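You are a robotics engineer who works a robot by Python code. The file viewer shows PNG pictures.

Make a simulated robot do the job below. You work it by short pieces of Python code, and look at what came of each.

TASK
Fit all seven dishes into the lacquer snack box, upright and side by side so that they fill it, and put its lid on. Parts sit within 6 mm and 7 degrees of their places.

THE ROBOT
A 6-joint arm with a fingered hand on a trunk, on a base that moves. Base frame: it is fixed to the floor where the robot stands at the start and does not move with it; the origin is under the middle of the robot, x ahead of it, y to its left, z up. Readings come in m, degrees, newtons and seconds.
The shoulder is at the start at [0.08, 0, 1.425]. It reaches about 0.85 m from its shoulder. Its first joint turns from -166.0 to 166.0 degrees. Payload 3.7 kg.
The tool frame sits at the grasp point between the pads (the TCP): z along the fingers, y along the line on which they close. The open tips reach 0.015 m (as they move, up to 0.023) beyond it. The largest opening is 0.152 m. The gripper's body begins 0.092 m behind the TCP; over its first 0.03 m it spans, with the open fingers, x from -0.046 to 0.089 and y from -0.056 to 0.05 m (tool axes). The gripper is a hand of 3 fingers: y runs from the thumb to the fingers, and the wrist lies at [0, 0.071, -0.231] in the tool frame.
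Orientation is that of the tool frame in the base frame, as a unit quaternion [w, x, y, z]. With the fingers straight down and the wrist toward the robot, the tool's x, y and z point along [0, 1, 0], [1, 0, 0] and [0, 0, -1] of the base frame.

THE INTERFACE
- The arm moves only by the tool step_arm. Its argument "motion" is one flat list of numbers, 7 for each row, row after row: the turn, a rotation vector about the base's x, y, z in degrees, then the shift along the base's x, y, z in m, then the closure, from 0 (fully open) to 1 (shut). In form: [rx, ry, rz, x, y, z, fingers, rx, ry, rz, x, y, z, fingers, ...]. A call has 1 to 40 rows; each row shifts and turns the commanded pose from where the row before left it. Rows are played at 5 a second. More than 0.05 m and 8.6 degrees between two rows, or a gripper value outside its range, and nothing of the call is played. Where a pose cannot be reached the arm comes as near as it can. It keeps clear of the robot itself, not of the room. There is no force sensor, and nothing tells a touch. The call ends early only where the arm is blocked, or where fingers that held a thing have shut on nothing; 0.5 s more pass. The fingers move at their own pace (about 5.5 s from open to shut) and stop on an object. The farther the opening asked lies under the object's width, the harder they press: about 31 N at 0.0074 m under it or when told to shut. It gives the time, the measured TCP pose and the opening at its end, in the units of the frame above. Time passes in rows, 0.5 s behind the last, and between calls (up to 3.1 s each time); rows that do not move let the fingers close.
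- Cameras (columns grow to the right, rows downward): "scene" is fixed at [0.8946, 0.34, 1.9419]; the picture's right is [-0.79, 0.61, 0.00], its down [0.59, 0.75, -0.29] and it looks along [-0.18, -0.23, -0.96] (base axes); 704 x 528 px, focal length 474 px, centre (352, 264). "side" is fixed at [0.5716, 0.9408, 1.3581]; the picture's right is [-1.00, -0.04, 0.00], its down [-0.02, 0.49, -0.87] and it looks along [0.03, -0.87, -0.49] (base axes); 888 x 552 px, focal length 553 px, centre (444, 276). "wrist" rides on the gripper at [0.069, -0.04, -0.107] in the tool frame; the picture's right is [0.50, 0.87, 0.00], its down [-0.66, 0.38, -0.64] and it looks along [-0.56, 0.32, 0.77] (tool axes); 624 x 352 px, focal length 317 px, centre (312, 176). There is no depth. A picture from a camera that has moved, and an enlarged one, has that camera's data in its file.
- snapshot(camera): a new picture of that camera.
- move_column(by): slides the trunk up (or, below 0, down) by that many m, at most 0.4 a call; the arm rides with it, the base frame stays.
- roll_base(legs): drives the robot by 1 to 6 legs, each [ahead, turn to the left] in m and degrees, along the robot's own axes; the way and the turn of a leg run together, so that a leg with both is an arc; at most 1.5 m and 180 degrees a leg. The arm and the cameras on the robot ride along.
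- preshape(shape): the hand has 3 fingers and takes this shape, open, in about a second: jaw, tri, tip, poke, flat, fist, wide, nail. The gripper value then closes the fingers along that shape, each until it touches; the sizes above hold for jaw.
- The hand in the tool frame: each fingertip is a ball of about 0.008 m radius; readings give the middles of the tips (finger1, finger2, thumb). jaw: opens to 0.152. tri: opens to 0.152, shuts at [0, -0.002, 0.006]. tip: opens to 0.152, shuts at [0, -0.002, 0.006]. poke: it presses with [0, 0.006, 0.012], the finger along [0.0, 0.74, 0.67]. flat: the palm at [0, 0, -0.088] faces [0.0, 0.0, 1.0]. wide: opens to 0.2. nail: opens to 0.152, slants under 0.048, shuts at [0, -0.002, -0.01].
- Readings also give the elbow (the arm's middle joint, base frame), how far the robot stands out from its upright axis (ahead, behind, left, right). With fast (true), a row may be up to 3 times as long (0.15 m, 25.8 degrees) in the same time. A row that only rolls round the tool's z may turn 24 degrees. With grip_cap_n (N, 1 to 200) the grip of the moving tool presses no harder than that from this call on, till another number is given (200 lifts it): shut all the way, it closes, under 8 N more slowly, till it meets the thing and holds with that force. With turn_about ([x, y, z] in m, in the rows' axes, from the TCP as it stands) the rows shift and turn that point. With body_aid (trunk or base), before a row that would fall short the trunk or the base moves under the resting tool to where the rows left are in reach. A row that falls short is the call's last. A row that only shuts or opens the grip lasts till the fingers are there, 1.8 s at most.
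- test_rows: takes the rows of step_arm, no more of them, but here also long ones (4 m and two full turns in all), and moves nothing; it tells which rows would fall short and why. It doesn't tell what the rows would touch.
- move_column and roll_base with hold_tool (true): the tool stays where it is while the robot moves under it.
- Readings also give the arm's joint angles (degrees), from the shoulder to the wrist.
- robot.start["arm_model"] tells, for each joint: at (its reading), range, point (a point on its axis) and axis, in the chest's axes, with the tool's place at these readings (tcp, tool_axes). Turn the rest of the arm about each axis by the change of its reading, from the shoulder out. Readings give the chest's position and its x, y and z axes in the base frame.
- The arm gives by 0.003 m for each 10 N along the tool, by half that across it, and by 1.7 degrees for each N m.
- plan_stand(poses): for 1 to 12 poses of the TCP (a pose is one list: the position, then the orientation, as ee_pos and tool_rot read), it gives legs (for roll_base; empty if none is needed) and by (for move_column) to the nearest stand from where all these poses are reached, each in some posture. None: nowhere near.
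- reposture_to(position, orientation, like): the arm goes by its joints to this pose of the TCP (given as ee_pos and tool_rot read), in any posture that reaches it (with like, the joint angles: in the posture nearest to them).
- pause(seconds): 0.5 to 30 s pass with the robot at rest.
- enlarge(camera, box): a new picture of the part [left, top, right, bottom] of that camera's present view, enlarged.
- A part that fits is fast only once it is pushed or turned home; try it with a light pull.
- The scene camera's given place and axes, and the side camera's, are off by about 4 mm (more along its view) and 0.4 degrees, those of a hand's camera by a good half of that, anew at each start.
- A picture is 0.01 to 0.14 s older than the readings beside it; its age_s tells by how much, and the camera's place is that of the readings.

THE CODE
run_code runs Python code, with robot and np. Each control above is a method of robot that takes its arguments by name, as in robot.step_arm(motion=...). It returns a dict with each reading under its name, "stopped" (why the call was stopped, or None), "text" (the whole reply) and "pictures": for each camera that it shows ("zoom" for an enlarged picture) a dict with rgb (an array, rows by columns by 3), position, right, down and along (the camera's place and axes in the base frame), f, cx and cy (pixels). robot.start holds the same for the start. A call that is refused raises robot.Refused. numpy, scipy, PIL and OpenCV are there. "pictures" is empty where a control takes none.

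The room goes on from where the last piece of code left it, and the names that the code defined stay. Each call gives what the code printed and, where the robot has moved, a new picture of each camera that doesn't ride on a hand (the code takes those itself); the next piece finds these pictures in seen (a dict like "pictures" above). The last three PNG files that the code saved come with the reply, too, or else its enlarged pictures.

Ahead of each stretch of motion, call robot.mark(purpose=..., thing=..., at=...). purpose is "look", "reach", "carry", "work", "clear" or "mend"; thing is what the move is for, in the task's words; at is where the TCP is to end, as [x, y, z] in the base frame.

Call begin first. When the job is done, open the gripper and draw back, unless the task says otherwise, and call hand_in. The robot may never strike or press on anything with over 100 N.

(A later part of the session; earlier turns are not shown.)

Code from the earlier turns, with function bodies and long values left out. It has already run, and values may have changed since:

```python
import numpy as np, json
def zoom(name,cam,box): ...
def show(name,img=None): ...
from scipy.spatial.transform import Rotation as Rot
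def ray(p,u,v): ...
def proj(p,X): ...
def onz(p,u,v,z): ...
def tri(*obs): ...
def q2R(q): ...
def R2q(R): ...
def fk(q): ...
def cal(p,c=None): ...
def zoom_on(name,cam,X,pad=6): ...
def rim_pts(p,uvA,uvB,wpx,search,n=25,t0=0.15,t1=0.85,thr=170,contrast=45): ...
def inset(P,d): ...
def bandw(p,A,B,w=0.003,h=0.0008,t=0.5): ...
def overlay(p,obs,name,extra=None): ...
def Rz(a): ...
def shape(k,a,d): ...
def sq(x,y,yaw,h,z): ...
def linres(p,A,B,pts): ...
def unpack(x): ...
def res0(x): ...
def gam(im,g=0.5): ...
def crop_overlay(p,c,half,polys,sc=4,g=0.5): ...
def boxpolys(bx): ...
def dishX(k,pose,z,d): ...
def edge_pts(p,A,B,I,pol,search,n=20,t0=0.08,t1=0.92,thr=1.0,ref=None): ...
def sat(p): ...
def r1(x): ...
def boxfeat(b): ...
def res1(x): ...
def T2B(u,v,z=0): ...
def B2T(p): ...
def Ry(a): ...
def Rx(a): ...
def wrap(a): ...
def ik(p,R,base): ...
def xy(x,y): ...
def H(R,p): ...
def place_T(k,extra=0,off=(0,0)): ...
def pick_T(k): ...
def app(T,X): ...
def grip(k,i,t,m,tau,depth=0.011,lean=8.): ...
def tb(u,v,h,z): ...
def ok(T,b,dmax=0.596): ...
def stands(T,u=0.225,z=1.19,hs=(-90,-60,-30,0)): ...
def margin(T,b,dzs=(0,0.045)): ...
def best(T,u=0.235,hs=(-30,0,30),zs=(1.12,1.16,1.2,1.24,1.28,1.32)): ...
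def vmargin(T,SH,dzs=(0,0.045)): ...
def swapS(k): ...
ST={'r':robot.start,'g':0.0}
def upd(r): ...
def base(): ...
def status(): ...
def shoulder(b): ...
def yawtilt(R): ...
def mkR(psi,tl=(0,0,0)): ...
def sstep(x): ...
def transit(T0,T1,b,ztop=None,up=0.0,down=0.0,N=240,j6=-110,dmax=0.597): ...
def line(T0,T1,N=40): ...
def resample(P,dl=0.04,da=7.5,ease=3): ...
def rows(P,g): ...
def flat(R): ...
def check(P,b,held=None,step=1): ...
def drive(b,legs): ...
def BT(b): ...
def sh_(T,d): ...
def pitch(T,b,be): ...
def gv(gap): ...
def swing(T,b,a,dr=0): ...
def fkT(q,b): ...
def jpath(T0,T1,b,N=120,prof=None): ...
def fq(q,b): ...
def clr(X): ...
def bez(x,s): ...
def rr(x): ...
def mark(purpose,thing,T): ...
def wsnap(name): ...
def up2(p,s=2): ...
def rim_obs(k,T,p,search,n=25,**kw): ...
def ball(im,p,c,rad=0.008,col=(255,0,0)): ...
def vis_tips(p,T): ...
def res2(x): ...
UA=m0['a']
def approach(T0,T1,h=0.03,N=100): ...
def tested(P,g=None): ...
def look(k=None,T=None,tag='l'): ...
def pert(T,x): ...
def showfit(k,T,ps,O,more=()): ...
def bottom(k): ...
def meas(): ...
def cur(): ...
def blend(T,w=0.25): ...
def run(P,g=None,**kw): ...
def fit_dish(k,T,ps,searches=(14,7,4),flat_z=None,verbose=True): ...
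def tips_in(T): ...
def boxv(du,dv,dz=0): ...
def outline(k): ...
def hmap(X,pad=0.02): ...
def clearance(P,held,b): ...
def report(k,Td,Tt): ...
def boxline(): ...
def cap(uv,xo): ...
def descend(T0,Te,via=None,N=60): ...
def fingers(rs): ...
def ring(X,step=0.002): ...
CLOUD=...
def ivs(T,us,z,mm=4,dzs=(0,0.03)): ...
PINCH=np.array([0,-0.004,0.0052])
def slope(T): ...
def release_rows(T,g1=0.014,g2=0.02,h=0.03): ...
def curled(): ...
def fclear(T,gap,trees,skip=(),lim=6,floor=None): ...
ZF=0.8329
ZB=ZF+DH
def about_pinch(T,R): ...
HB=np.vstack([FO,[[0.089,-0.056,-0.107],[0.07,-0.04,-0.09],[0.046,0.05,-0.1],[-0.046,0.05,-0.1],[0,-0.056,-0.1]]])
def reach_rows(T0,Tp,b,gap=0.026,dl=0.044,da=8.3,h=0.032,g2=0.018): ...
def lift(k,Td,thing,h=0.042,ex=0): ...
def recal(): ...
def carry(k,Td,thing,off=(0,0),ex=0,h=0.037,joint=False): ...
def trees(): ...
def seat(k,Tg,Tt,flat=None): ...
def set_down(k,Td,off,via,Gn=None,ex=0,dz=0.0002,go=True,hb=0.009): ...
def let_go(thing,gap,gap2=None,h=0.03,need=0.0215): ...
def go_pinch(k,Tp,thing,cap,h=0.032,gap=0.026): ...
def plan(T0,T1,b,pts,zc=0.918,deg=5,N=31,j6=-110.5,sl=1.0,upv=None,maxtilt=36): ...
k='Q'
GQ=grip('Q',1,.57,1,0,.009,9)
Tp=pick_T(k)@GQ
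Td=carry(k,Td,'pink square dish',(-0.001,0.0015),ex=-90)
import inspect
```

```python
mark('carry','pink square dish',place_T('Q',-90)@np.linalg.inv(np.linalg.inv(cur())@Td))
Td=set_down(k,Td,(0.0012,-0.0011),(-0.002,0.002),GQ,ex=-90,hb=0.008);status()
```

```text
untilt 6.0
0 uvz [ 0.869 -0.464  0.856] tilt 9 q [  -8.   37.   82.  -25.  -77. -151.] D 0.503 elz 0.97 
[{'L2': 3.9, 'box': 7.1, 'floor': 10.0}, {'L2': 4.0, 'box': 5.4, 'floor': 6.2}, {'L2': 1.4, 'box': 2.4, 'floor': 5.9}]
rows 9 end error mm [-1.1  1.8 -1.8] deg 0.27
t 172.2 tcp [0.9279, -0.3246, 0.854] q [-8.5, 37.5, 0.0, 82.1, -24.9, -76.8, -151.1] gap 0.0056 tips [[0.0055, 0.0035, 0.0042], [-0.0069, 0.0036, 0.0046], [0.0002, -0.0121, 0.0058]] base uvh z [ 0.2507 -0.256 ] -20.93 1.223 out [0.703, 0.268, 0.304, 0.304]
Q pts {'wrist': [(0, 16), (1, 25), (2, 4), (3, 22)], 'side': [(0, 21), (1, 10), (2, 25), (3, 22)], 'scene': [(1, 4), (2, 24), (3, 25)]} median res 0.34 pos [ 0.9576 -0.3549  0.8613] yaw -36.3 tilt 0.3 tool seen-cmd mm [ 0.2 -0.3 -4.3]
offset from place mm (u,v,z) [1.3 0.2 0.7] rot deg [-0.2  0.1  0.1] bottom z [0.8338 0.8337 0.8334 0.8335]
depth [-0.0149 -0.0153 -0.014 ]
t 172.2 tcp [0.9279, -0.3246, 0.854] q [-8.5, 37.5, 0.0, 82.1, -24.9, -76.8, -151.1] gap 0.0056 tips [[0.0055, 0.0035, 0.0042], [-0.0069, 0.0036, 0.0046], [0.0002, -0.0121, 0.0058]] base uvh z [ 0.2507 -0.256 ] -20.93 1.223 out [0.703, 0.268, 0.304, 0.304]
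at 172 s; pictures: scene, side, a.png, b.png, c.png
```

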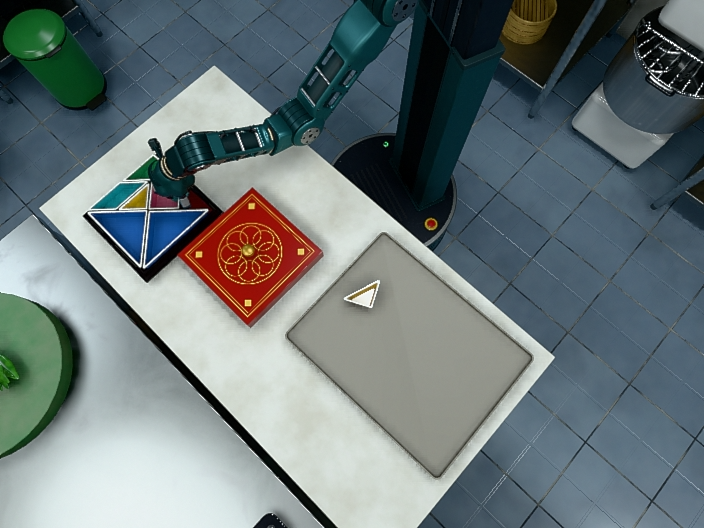

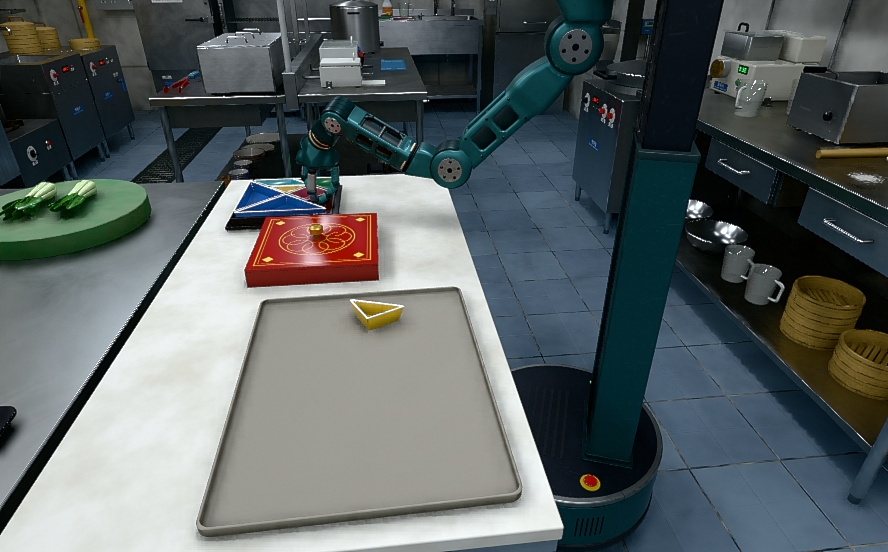

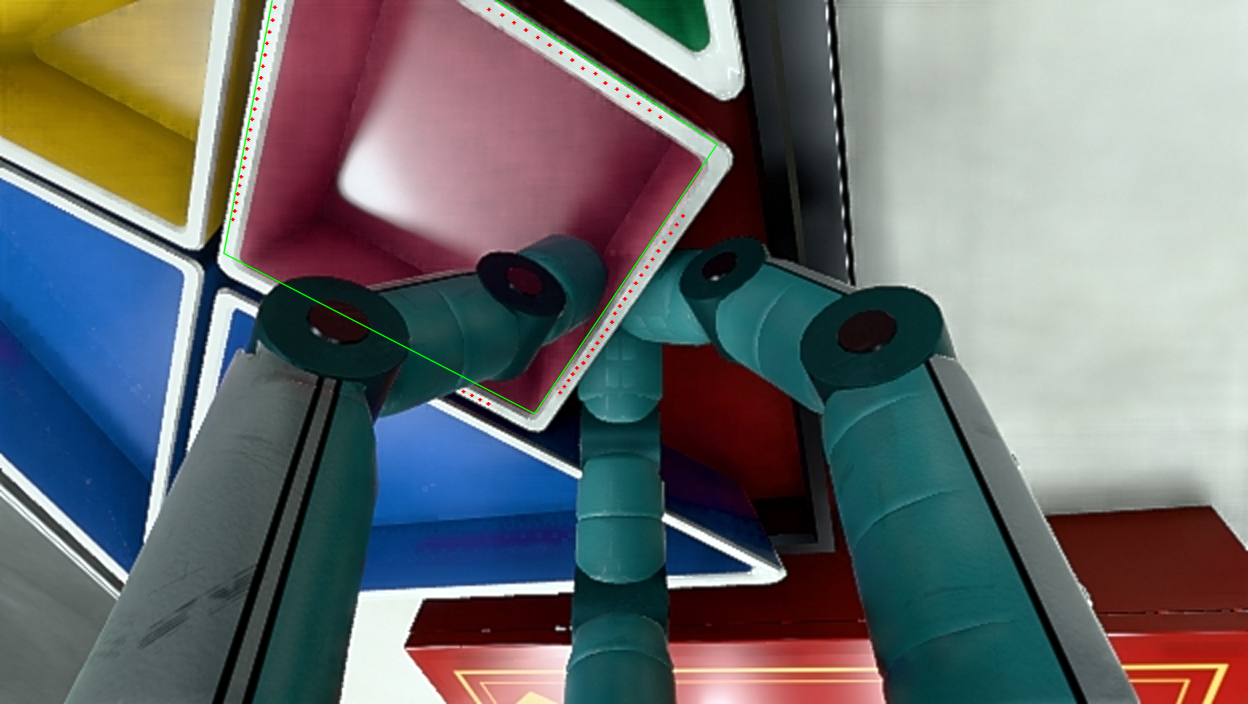

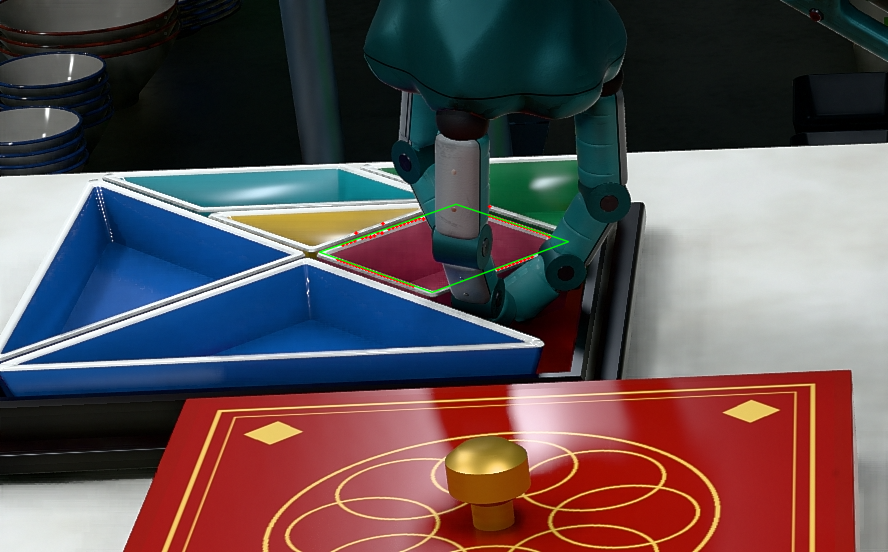

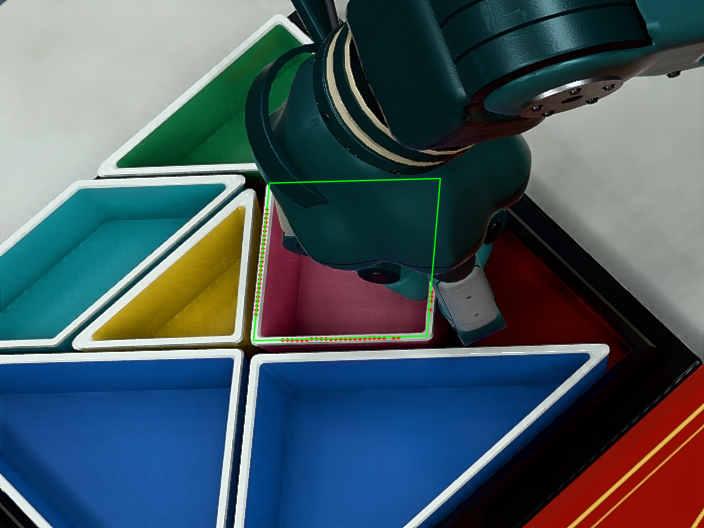

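```python
let_go('pink square dish',0.017,0.017,0.032);status();seat('Q',Td,place_T('Q',-90),ZB)
print(PINCH)
```

```text
rows 1 end error mm [ 0.7 -0.6 -1.1] deg 0.23
t 173.7 tcp [0.9294, -0.3266, 0.8542] q [-8.4, 37.4, 0.0, 81.9, -24.9, -76.7, -151.1] gap 0.0169 tips [[0.0114, 0.0063, 0.0055], [-0.0125, 0.0076, 0.0047], [-0.0003, -0.0167, 0.0059]] base uvh z [ 0.2505 -0.2564] -20.94 1.223 out [0.707, 0.268, 0.304, 0.304]
separation 0.023649999999999997
rows 4 end error mm [-0.6  0.5 -0.6] deg 0.16
t 174.9 tcp [0.9246, -0.3229, 0.8864] q [-8.8, 39.0, 0.0, 86.4, -24.6, -82.2, -153.4] gap 0.0169 tips [[0.0144, 0.008, 0.0056], [-0.015, 0.0081, 0.0055], [-0.0003, -0.0167, 0.0059]] base uvh z [ 0.2508 -0.2559] -20.92 1.223 out [0.702, 0.268, 0.304, 0.304]
t 174.9 tcp [0.9246, -0.3229, 0.8864] q [-8.8, 39.0, 0.0, 86.4, -24.6, -82.2, -153.4] gap 0.0169 tips [[0.0144, 0.008, 0.0056], [-0.015, 0.0081, 0.0055], [-0.0003, -0.0167, 0.0059]] base uvh z [ 0.2508 -0.2559] -20.92 1.223 out [0.702, 0.268, 0.304, 0.304]
Q seated [('si', 0, 9), ('si', 1, 11), ('si', 2, 25), ('si', 3, 25), ('sc', 1, 4), ('sc', 2, 25), ('sc', 3, 23)] offset from place mm (u,v,z) [ 1.6 -0.3  0.1] rot deg [-0.  -0.   0.5] bottom z [0.833 0.833 0.833 0.833]
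[ 0.     -0.004   0.0052]
at 175 s; pictures: scene, side, a.png, b.png
```

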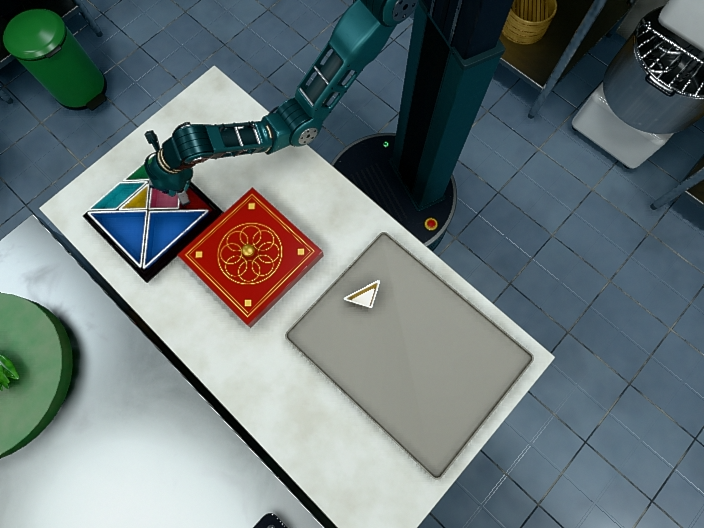

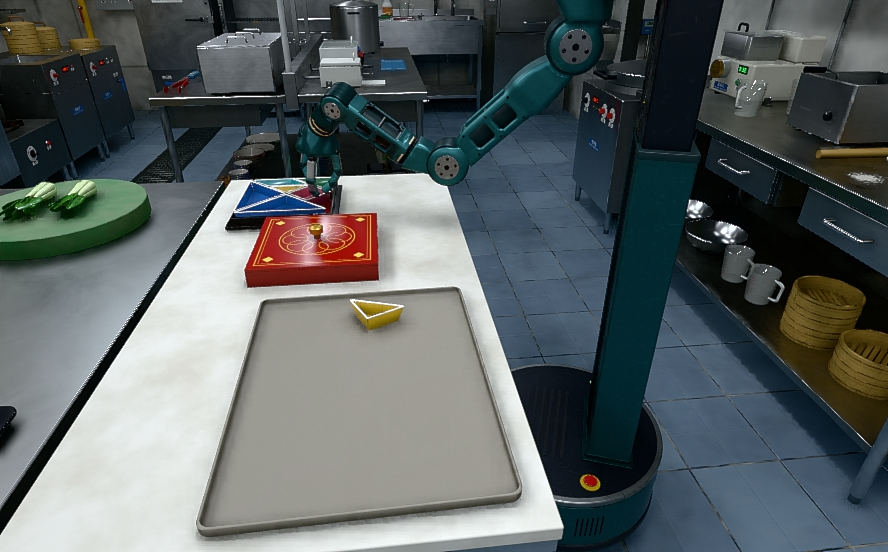

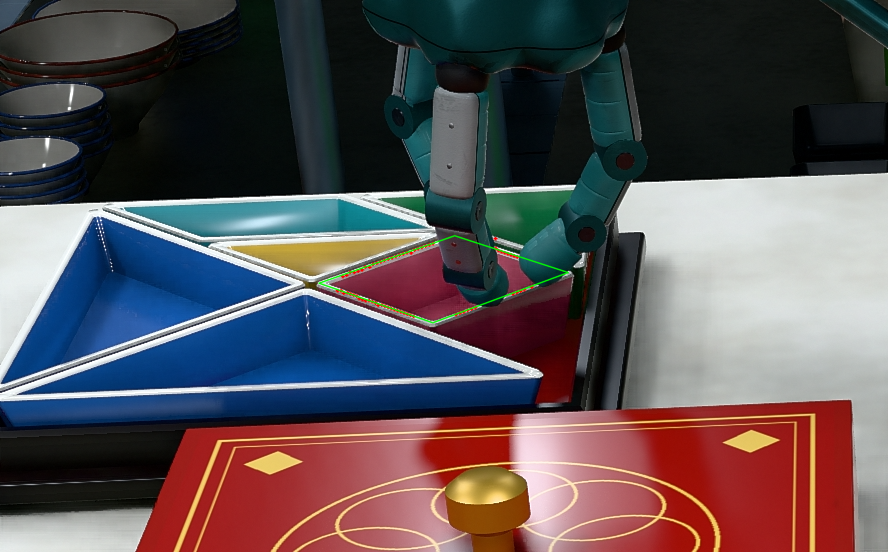

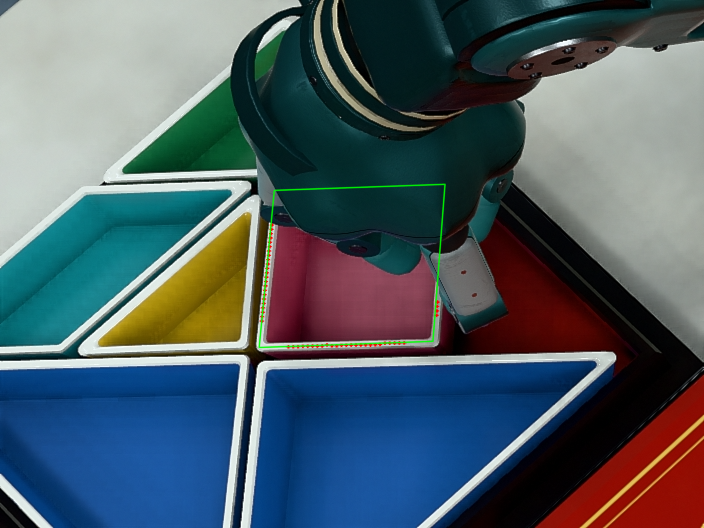

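```python
k='S1';b=base()
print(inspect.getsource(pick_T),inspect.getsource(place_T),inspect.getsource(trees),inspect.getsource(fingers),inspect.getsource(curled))
for m in (1,-1):
  for dep,ln in ((.005,4),(.006,6),(.007,8)):
    G=grip('S1',1,.5,m,0,dep,ln)
    Tp=pick_T('S1')@G;Te=sh_(place_T('S1'),boxv(-.001,.0005,0))@G
    print(m,dep,ln);check([Tp,Te],b)
    t=trees();print([fclear(Te,g,t,lim=12,floor=ZF) for g in (0,.004,.016,.024)])
```

```text
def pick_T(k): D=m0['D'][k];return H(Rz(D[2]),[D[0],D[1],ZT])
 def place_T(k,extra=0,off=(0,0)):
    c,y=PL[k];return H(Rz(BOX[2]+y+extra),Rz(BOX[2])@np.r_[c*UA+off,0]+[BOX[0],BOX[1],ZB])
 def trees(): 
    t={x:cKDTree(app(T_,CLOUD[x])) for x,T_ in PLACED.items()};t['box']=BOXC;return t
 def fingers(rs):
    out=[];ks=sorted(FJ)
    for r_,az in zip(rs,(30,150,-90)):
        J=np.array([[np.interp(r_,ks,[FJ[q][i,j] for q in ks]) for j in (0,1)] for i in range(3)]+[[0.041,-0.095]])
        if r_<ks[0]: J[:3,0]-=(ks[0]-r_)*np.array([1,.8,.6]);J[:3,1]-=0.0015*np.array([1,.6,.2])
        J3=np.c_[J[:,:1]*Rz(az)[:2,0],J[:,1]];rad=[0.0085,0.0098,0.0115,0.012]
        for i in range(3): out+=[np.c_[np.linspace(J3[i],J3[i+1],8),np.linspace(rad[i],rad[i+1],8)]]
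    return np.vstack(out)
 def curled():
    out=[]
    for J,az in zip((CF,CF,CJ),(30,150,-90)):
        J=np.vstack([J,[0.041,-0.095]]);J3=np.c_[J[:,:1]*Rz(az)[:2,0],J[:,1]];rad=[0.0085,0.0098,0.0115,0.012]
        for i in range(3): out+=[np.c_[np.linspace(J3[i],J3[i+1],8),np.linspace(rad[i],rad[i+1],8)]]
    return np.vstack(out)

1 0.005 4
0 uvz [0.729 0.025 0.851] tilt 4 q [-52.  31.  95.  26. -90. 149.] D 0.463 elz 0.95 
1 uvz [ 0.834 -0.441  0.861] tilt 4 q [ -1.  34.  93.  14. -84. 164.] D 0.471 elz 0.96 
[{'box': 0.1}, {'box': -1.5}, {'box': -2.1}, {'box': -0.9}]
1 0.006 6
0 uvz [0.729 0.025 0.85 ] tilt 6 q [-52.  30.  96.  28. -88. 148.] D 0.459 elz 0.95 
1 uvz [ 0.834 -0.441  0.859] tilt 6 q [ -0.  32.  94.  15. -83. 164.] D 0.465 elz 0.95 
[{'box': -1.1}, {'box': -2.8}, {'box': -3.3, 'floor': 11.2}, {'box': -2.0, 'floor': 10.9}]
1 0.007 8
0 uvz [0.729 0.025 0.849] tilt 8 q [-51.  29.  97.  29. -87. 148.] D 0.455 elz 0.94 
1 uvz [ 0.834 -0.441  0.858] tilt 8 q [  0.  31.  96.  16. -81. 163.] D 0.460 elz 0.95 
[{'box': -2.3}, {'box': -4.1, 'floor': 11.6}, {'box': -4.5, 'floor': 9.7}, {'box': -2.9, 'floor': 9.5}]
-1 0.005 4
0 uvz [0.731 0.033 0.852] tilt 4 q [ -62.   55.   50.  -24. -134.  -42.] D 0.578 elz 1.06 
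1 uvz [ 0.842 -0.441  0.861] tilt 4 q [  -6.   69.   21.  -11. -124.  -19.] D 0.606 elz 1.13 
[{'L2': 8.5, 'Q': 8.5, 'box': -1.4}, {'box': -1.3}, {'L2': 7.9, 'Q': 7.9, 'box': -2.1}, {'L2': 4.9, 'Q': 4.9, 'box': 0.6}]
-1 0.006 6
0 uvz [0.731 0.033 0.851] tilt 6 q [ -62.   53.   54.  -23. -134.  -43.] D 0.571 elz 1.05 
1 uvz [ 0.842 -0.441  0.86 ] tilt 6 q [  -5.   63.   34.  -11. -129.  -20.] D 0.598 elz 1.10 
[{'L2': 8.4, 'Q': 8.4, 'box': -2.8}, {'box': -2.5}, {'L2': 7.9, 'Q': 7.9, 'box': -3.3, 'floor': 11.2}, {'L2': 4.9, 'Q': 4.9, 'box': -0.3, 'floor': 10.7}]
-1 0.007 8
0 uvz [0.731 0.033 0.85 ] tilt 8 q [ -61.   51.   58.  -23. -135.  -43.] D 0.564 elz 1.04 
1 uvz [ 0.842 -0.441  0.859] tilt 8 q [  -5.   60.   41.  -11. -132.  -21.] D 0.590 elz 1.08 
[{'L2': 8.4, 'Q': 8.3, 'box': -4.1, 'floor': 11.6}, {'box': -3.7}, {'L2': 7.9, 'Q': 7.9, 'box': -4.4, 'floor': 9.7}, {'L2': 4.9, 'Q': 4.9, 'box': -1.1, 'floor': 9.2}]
at 175 s; pictures: none, as the robot has not moved
```

```python
k='S1';GS1=grip('S1',1,.5,1,0,0.0055,6)
Td=go_pinch(k,pick_T(k)@GS1,'small yellow triangular dish',12,h=0.032,gap=0.023)
```

```text
clear mm [18, 25, 37, 50, 60, 67, 72, 76, 79, 79, 81, 78, 71, 65, 65, 47, 39, 36, 39, 66, 68, 71, 75, 78, 78, 78, 81, 78, 86, 84, 76, 69, 59, 44, 30, 23, 12, 2, -4, -7, -8, -8, -8] elbow 0.032 max joint step [ 3.  2.  0.  3.  2.  5. 11.] J6 min -111 J7 max 153
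rows 35 end error mm [1.3 0.2 1.1] deg 0.37
t 182.9 tcp [0.7168, 0.1314, 0.8835] q [-51.1, 32.7, 0.0, 99.7, 28.2, -94.2, 150.9] gap 0.0222 tips [[0.0173, 0.0098, 0.0056], [-0.0169, 0.0107, 0.0064], [0.0001, -0.0202, 0.0058]] base uvh z [ 0.2508 -0.2559] -20.93 1.223 out [0.442, 0.268, 0.49, 0.304]
rows 7 end error mm [ 0.5 -0.1  1.5] deg 0.27
t 185.7 tcp [0.7168, 0.1356, 0.8519] q [-51.5, 30.4, 0.0, 96.1, 27.9, -88.7, 148.4] gap 0.004 tips [[0.0069, 0.0048, 0.0048], [-0.0069, 0.0044, 0.0061], [0.0004, -0.0134, 0.0075]] base uvh z [ 0.2508 -0.2559] -20.93 1.223 out [0.442, 0.268, 0.488, 0.304]
t 186.2 tcp [0.7167, 0.1355, 0.8519] q [-51.5, 30.3, 0.0, 96.1, 27.9, -88.7, 148.4] gap 0.0033 tips [[0.0069, 0.0048, 0.0048], [-0.0069, 0.0044, 0.0061], [0.0004, -0.0134, 0.0075]] base uvh z [ 0.2508 -0.2559] -20.93 1.223 out [0.441, 0.268, 0.488, 0.304]
S2 seated [('si', 0, 25), ('si', 1, 6), ('si', 2, 25), ('sc', 0, 25), ('sc', 1, 25), ('sc', 2, 25)] offset from place mm (u,v,z) [ 1.7 -2.1  0.1] rot deg [0.  0.  0.8] bottom z [0.833 0.833 0.833]
Q seated [('si', 0, 25), ('si', 1, 25), ('si', 2, 25), ('si', 3, 25), ('sc', 0, 25), ('sc', 1, 25), ('sc', 2, 25), ('sc', 3, 25)] offset from place mm (u,v,z) [0.9 0.1 0. ] rot deg [-0.  -0.   0.1] bottom z [0.8329 0.8329 0.8329 0.8329]
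S1 pts {'wrist': [(0, 25), (1, 24), (2, 9)], 'side': [(0, 25), (1, 16), (2, 25)], 'scene': [(0, 22), (1, 7), (2, 19)]} median res 0.19 pos [0.7203 0.1538 0.8516] yaw 79.0 tilt 1.8 tool seen-cmd mm [ 1.6  0.1 -0.8]
bottom [0.8231 0.8241 0.8246] depth [-0.0076 -0.0089 -0.008 ]
at 186 s; pictures: scene, side, a.png, b.png
```

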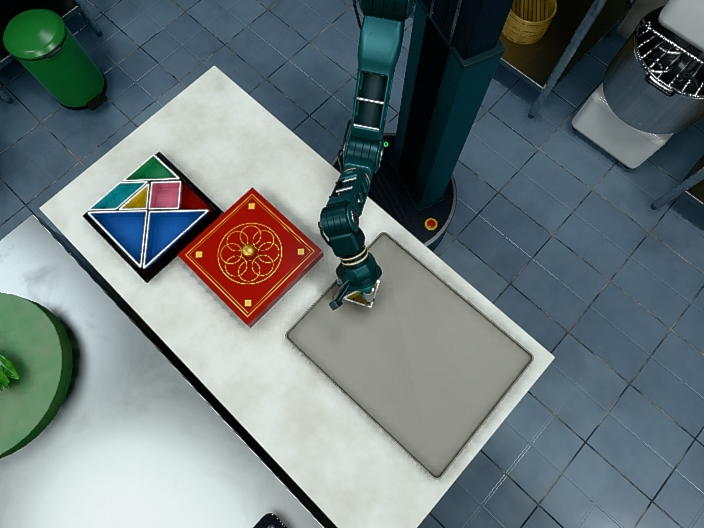

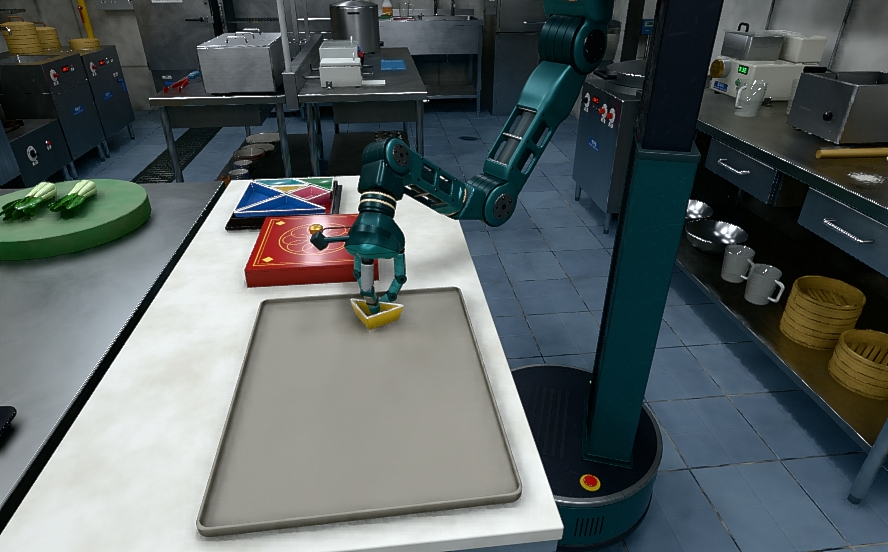

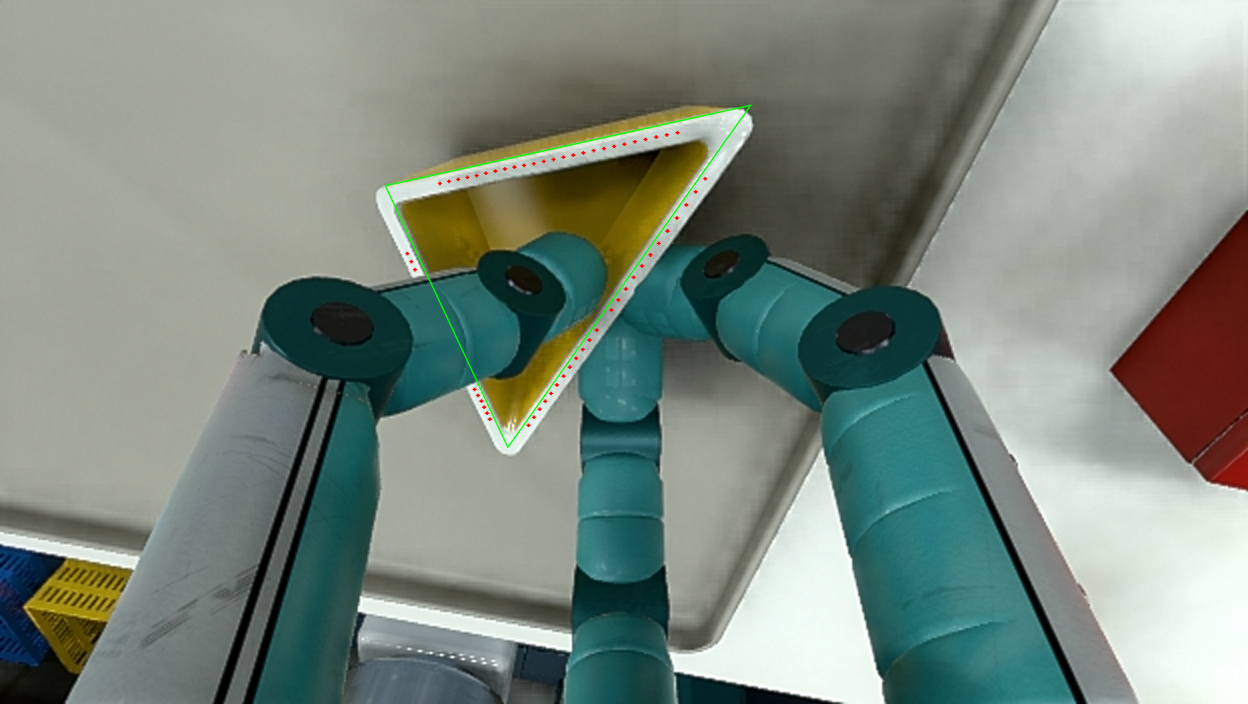

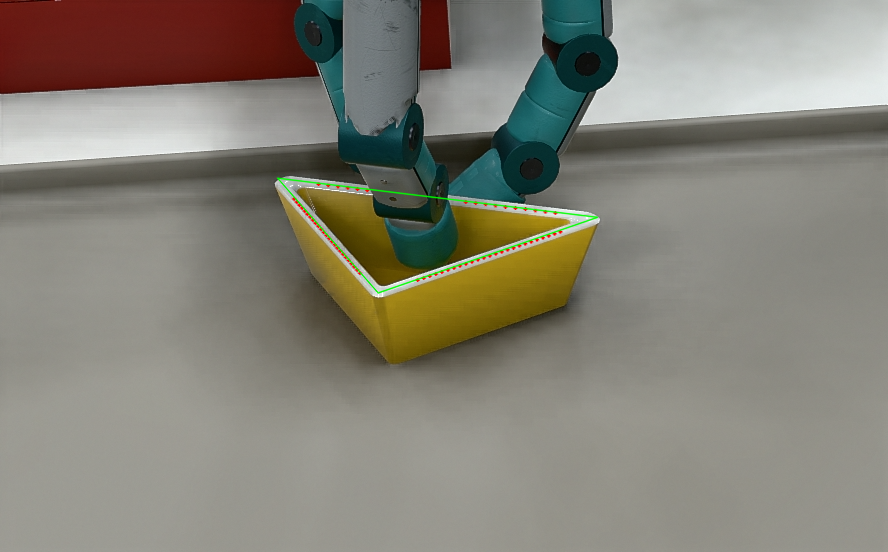

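```python
Td=lift(k,Td,'small yellow triangular dish',h=0.042)
```

```text
rows 6 end error mm [ 2.3 -1.1 -0.1] deg 0.31
t 187.9 tcp [0.7188, 0.1346, 0.8926] q [-51.4, 34.2, 0.0, 99.5, 28.0, -95.1, 151.7] gap 0.0029 tips [[0.0057, 0.0033, 0.0049], [-0.0069, 0.0044, 0.0061], [0.0004, -0.0134, 0.0075]] base uvh z [ 0.2509 -0.2559] -20.93 1.223 out [0.442, 0.268, 0.488, 0.304]
S1 pts {'wrist': [(0, 25), (1, 24), (2, 10)], 'side': [(0, 19), (1, 13), (2, 25)], 'scene': [(0, 25), (1, 10), (2, 18)]} median res 0.20 pos [0.7207 0.1543 0.8914] yaw 79.9 tilt 8.5 tool seen-cmd mm [ 2.1 -2.9 -2.7]
bottom [0.8597 0.8655 0.8663] depth [-0.0101 -0.0117 -0.0086]
at 188 s; pictures: scene, side, a.png, b.png
```

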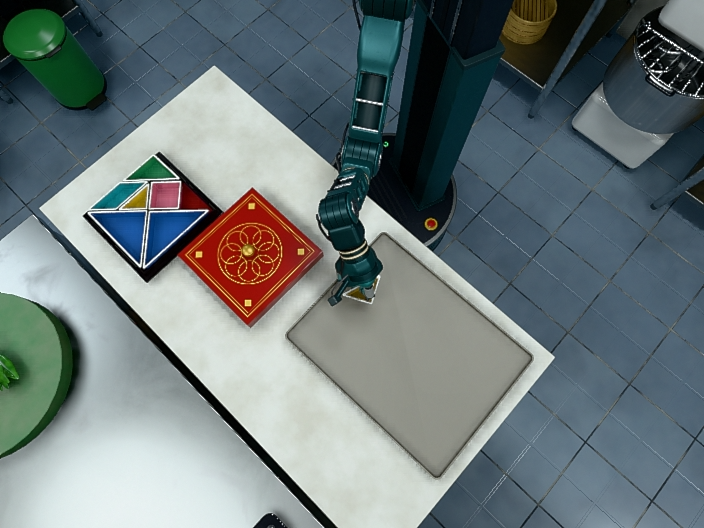

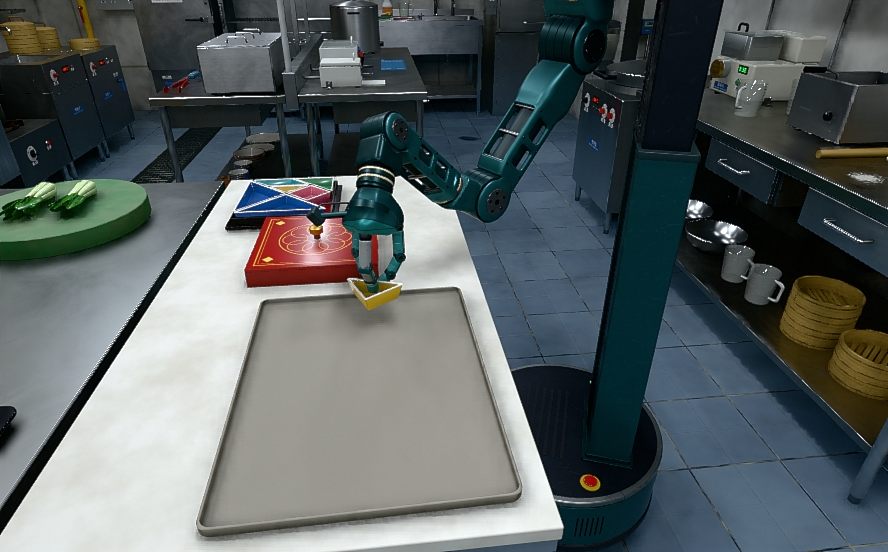

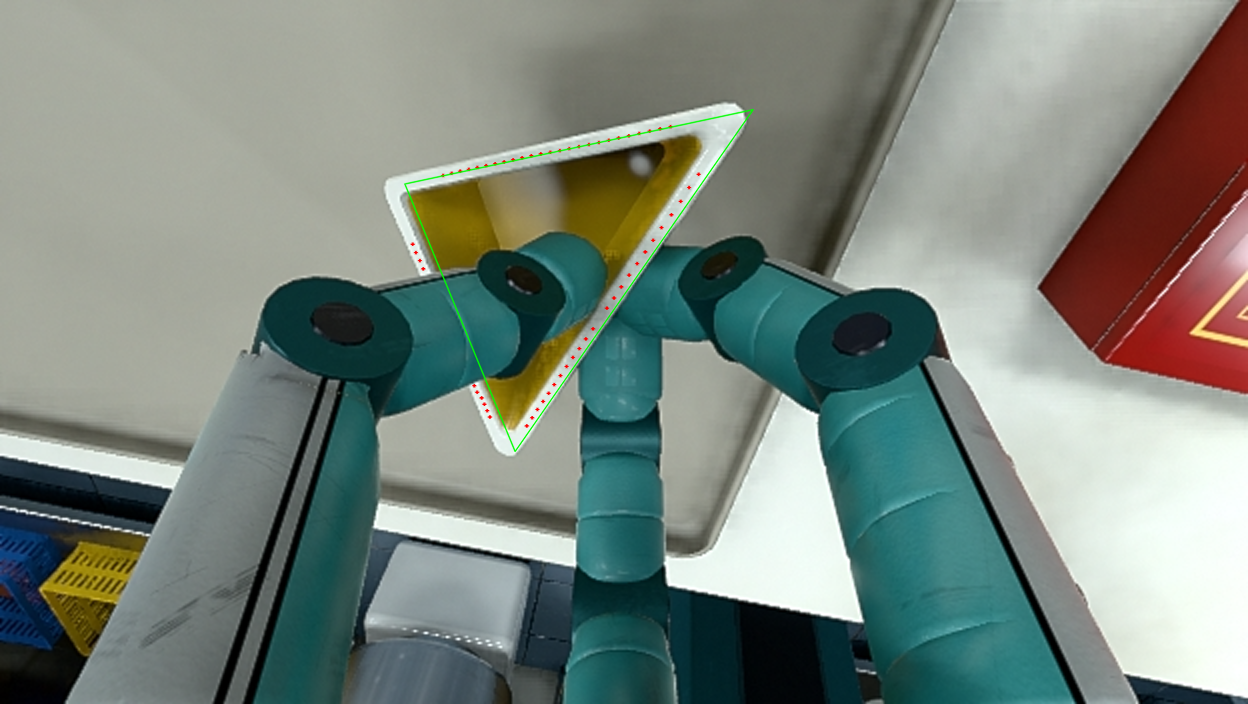

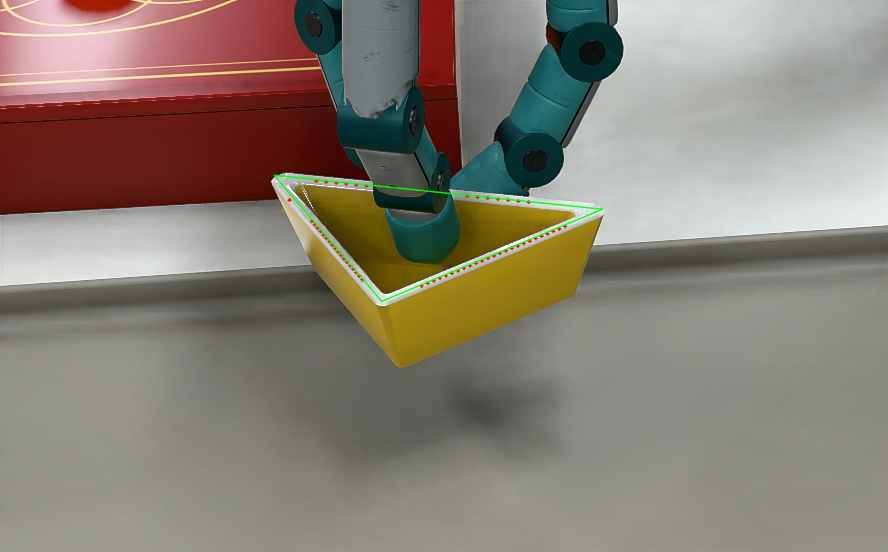

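```python
print(bottom(k),shape(k,UA,0),UA,len(CLOUD[k]),CLOUD[k].min(0),CLOUD[k].max(0))
def tilted(a,du,dv,dz=0):
    T0=sh_(place_T('S1'),boxv(du,dv,dz));A=app(T0,bottom('S1'))[0];R=Rot.from_rotvec(np.radians(a)*boxv(0,1,0)).as_matrix()
    return H(R,A-R@A)@T0
t=trees()
def dclear(T): 
    X=app(T,CLOUD['S1']);return {x:round(1000*float(t[x].query(X)[0].min()),1) for x in ('Q','L2','box')}
Gi=np.linalg.inv(cur())@Td;Gf=np.linalg.inv(cur())@ST['Tfit']
for a in (0,4,8):
  for du in (-3,-2,-1,0,1):
    T=tilted(a,du/1000,0.001);Te=T@np.linalg.inv(Gi)
    print(a,du,dclear(T),np.round((app(T,bottom(k))[:,2]-ZF)*1000,1),[fclear(Te@Gf,g,t,lim=12) for g in (0,.016)])
check([tilted(a,-.001,.001)@np.linalg.inv(Gi) for a in (0,4,8)],base())
```

```text
[[ 0.0288  0.     -0.0277]
 [-0.0128 -0.0417 -0.0277]
 [-0.0128  0.0417 -0.0277]] [[ 0.0366  0.      0.    ]
 [-0.0183 -0.0549  0.    ]
 [-0.0183  0.0549  0.    ]] 0.0549413036968915 1992 [-0.0172 -0.0523 -0.024 ] [0.0351 0.0523 0.    ]
0 -3 {'Q': 5.5, 'L2': 5.6, 'box': 0.3} [0. 0. 0.] [{'box': -4.2}, {'box': -2.2}]
0 -2 {'Q': 4.9, 'L2': 4.9, 'box': 1.3} [0. 0. 0.] [{'box': -4.6}, {'box': -3.2}]
0 -1 {'Q': 4.1, 'L2': 4.2, 'box': 2.3} [0. 0. 0.] [{'box': -4.9}, {'box': -4.2}]
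0 0 {'Q': 3.4, 'L2': 3.5, 'box': 3.3} [0. 0. 0.] [{'box': -4.9}, {'box': -5.2}]
0 1 {'Q': 2.8, 'L2': 2.9, 'box': 4.3} [0. 0. 0.] [{'box': -4.8}, {'box': -6.2}]
4 -3 {'Q': 4.2, 'L2': 4.4, 'box': 1.7} [-0.   2.9  2.9] [{'box': -1.3}, {'box': -2.4}]
4 -2 {'Q': 3.5, 'L2': 3.6, 'box': 2.7} [-0.   2.9  2.9] [{'box': -1.3}, {'box': -3.2}]
4 -1 {'Q': 2.8, 'L2': 3.0, 'box': 3.7} [-0.   2.9  2.9] [{'box': -1.2}, {'box': -4.0}]
4 0 {'Q': 2.1, 'L2': 2.3, 'box': 4.7} [-0.   2.9  2.9] [{'box': -1.3}, {'box': -4.6}]
4 1 {'Q': 1.3, 'L2': 1.5, 'box': 5.7} [0.  2.9 2.9] [{'box': -1.3}, {'box': -5.0}]
8 -3 {'Q': 2.9, 'L2': 3.0, 'box': 2.9} [-0.   5.8  5.8] [{'box': 2.2}, {'box': -0.5}]
8 -2 {'Q': 2.2, 'L2': 2.3, 'box': 3.9} [0.  5.8 5.8] [{'box': 2.2}, {'box': -0.9}]
8 -1 {'Q': 1.4, 'L2': 1.6, 'box': 4.9} [-0.   5.8  5.8] [{'box': 2.2}, {'box': -1.2}]
8 0 {'Q': 1.1, 'L2': 1.2, 'box': 5.9} [0.  5.8 5.8] [{'box': 2.2}, {'box': -1.4}]
8 1 {'Q': 0.5, 'L2': 0.4, 'box': 6.9} [-0.   5.8  5.8] [{'box': 2.2}, {'box': -1.4}]
0 uvz [ 0.834 -0.44   0.859] tilt 14 q [  1.  27. 101.  18. -76. 162.] D 0.442 elz 0.93 
1 uvz [ 0.836 -0.44   0.862] tilt 10 q [  0.  30.  98.  16. -80. 163.] D 0.453 elz 0.94 
2 uvz [ 0.839 -0.44   0.865] tilt 6 q [ -1.  33.  94.  14. -83. 164.] D 0.465 elz 0.96
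at 188 s; pictures: none, as the robot has not moved
```

```python
b=base();Gi=np.linalg.inv(cur())@Td
Tt=tilted(8,-0.0023,0.001);Th=sh_(Tt,[0,0,0.037])@np.linalg.inv(Gi)
P=resample(transit(cur(),Th,b,ztop=0.935,up=0.025,down=0.018),0.04,5.5,ease=3)
clearance(P,app(Gi,outline(k)),b);clearance(P,HB,b);check(P[::3],b);print(len(P))
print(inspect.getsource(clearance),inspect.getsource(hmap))
```

```text
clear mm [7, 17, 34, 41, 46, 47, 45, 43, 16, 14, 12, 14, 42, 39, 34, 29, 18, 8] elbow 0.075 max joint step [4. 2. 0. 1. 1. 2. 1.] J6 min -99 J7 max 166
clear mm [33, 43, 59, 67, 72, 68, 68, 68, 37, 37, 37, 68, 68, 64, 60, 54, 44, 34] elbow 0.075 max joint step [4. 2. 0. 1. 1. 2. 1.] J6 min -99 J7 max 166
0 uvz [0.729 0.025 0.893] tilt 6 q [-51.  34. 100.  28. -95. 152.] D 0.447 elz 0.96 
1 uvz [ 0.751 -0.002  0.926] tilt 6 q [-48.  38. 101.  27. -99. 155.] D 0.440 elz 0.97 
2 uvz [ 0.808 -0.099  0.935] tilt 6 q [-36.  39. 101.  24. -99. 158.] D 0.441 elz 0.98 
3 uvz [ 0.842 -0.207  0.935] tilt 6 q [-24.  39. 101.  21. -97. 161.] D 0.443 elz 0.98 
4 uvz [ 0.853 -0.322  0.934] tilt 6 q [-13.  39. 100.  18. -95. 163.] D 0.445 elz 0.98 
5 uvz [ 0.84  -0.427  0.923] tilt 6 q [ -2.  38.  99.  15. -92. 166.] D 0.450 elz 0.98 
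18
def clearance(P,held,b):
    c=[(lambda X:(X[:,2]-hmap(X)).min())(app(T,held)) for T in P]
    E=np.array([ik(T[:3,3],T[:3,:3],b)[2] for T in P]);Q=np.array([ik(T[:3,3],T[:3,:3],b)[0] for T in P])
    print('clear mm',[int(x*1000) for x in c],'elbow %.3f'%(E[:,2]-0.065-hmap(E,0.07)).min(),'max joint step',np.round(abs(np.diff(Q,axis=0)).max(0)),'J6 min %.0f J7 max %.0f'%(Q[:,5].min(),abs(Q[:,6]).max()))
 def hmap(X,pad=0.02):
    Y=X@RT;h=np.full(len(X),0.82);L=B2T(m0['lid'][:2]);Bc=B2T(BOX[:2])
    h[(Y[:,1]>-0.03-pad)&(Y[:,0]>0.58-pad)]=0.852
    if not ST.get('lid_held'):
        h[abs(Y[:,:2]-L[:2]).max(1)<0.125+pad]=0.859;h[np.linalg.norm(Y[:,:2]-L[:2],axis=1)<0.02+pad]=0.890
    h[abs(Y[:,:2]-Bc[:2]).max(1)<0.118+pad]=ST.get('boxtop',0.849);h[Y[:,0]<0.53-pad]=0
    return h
at 188 s; pictures: none, as the robot has not moved
```

```python
P=resample(transit(cur(),Th,b,ztop=0.942,up=0.028,down=0.02),0.04,5.5,ease=3)
clearance(P,app(Gi,outline(k)),b);tested(P);mark('carry','small yellow triangular dish',Tt@np.linalg.inv(Gi));run(P)
Tg=cur()@Gi;ps=look(k,Tg);Td,O=fit_dish(k,Tg,ps,(14,8,4));showfit(k,Td,ps,O,boxline());report(k,Td,Tt);print('depth',tips_in(Td)[:,2])
```

```text
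clear mm [7, 17, 34, 44, 51, 55, 53, 50, 50, 22, 20, 20, 22, 48, 43, 38, 31, 18, 8] elbow 0.075 max joint step [4. 2. 0. 1. 1. 3. 1.] J6 min -100 J7 max 166
rows 18 end error mm [ 0.7 -0.4  0.3] deg 0.38
t 191.9 tcp [0.8952, -0.3082, 0.9028] q [-0.4, 36.1, 0.0, 97.6, 14.7, -89.0, 164.9] gap 0.003 tips [[0.0057, 0.0033, 0.0049], [-0.0058, 0.0044, 0.0059], [0.0004, -0.0134, 0.0075]] base uvh z [ 0.251  -0.2561] -20.93 1.223 out [0.688, 0.268, 0.304, 0.304]
S1 pts {'wrist': [(0, 25), (1, 25), (2, 10)], 'side': [(0, 6), (1, 18), (2, 25)], 'scene': [(0, 8), (1, 15), (2, 25)]} median res 0.34 pos [ 0.9135 -0.3056  0.9013] yaw 8.8 tilt 8.0 tool seen-cmd mm [ 0.  -1.8 -3.3]
offset from place mm (u,v,z) [-0.1 -0.5 36.9] rot deg [-1.2 -0.1  0.4] bottom z [0.8699 0.8765 0.8747]
depth [-0.0104 -0.0114 -0.0086]
at 192 s; pictures: scene, side, a.png, b.png, c.png
```

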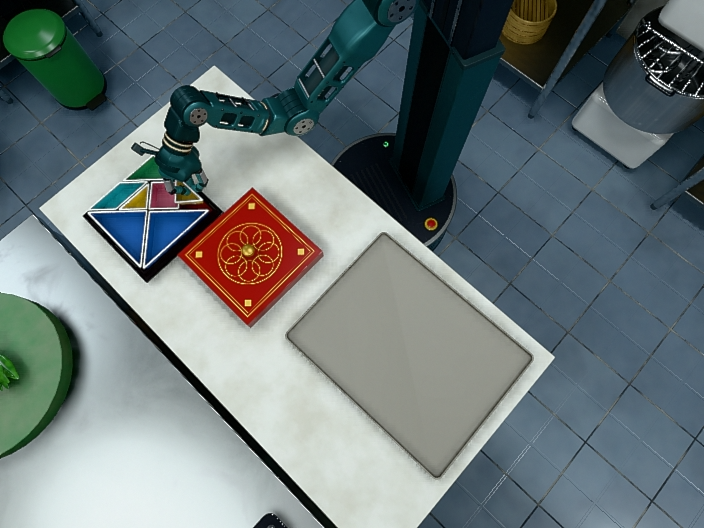

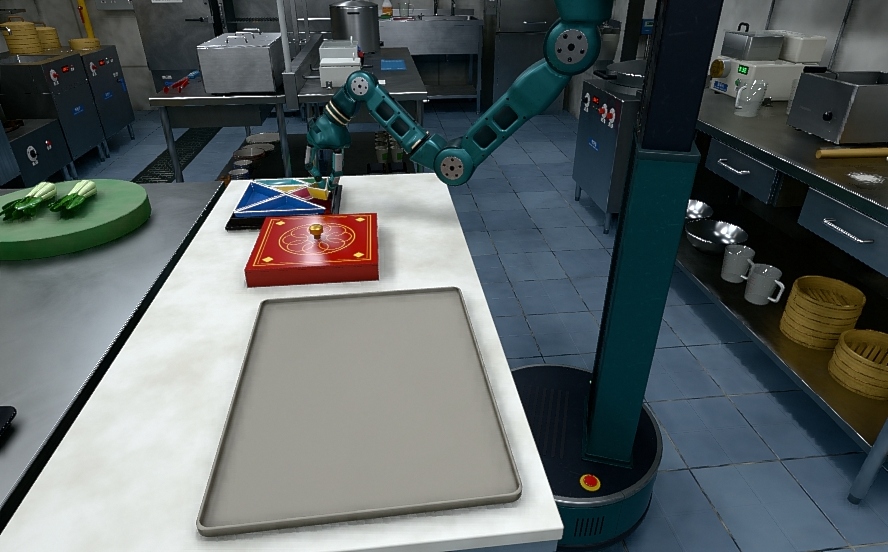

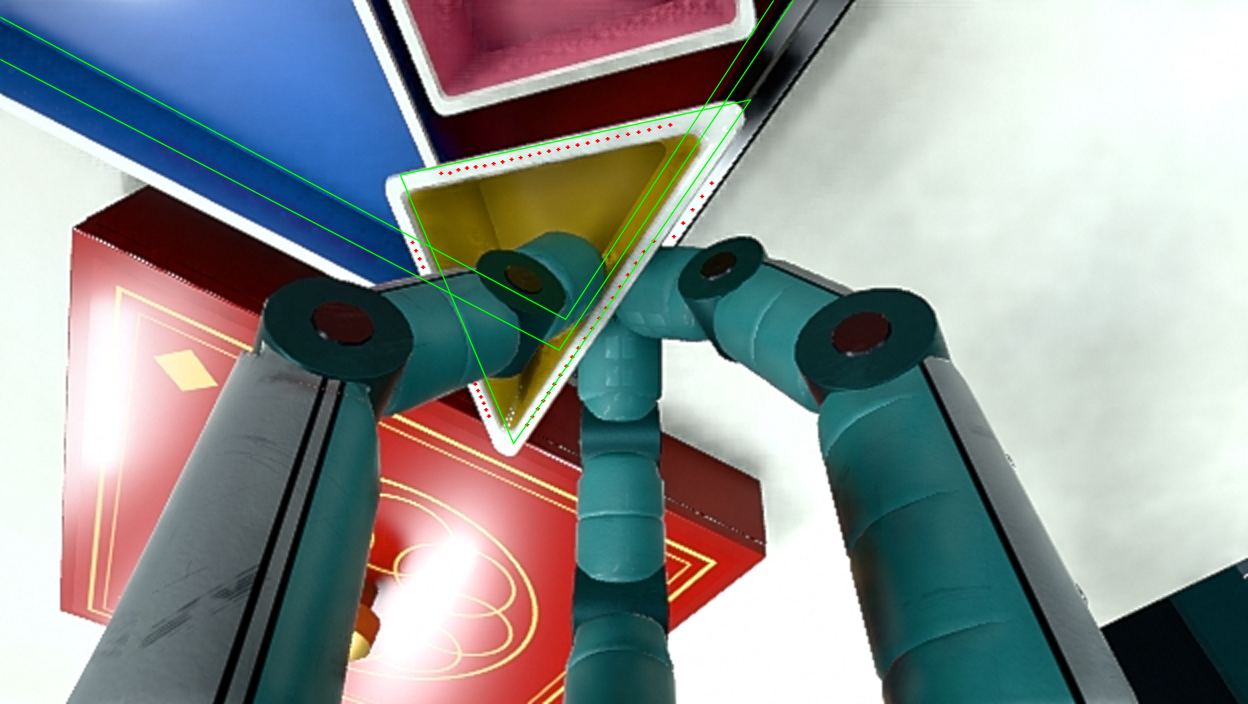

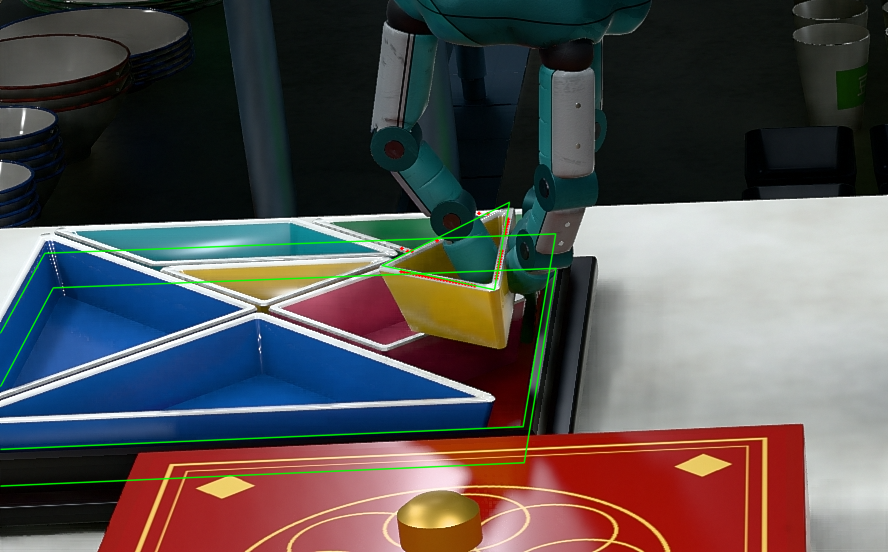

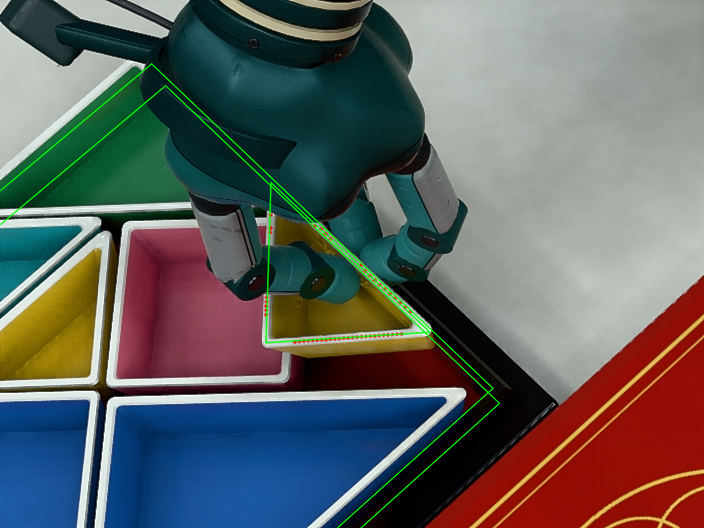

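```python
Gi=np.linalg.inv(cur())@Td;Gf=np.linalg.inv(cur())@ST['Tfit']
Tt=tilted(8,-0.0020,0.0006,0.0004);Te=Tt@np.linalg.inv(Gi)
P=resample(descend(cur(),Te),0.008,2.2,ease=2);t=trees()
print([dclear(T@Gi) for T in P[-6:]],[fclear(Te@Gf,g,t,lim=12) for g in (0,.016)])
tested(P);mark('carry','small yellow triangular dish',Te);run(P)
ps=look(k,Tt);Td,O=fit_dish(k,Tt,ps,(6,4,3));showfit(k,Td,ps,O);report(k,Td,Tt);print('depth',tips_in(Td)[:,2])
```

```text
[{'Q': 9.3, 'L2': 10.2, 'box': 23.2}, {'Q': 7.0, 'L2': 7.8, 'box': 16.6}, {'Q': 5.3, 'L2': 6.0, 'box': 9.7}, {'Q': 3.4, 'L2': 4.1, 'box': 4.3}, {'Q': 2.6, 'L2': 3.1, 'box': 3.9}, {'Q': 2.0, 'L2': 2.6, 'box': 3.9}] [{'box': 2.1}, {'box': -1.6}]
rows 7 end error mm [ 0.6 -1.6  0.1] deg 0.43
t 193.7 tcp [0.8956, -0.3092, 0.8661] q [0.1, 33.0, 0.0, 94.3, 15.7, -83.2, 163.8] gap 0.003 tips [[0.0057, 0.0033, 0.0049], [-0.0058, 0.0044, 0.0059], [0.0004, -0.0134, 0.0075]] base uvh z [ 0.2508 -0.2562] -20.93 1.223 out [0.689, 0.268, 0.304, 0.304]
S1 pts {'wrist': [(0, 25), (1, 24), (2, 10)], 'side': [(0, 8), (1, 13), (2, 25)], 'scene': [(0, 5), (1, 12), (2, 25)]} median res 0.18 pos [ 0.9138 -0.3061  0.8652] yaw 9.1 tilt 7.4 tool seen-cmd mm [ 0.4 -2.1 -3.3]
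offset from place mm (u,v,z) [-0.2 -0.6  0.5] rot deg [ 0.1 -0.6  0.4] bottom z [0.834  0.8393 0.8395]
depth [-0.0104 -0.0116 -0.0089]
at 194 s; pictures: scene, side, a.png, b.png, c.png
```

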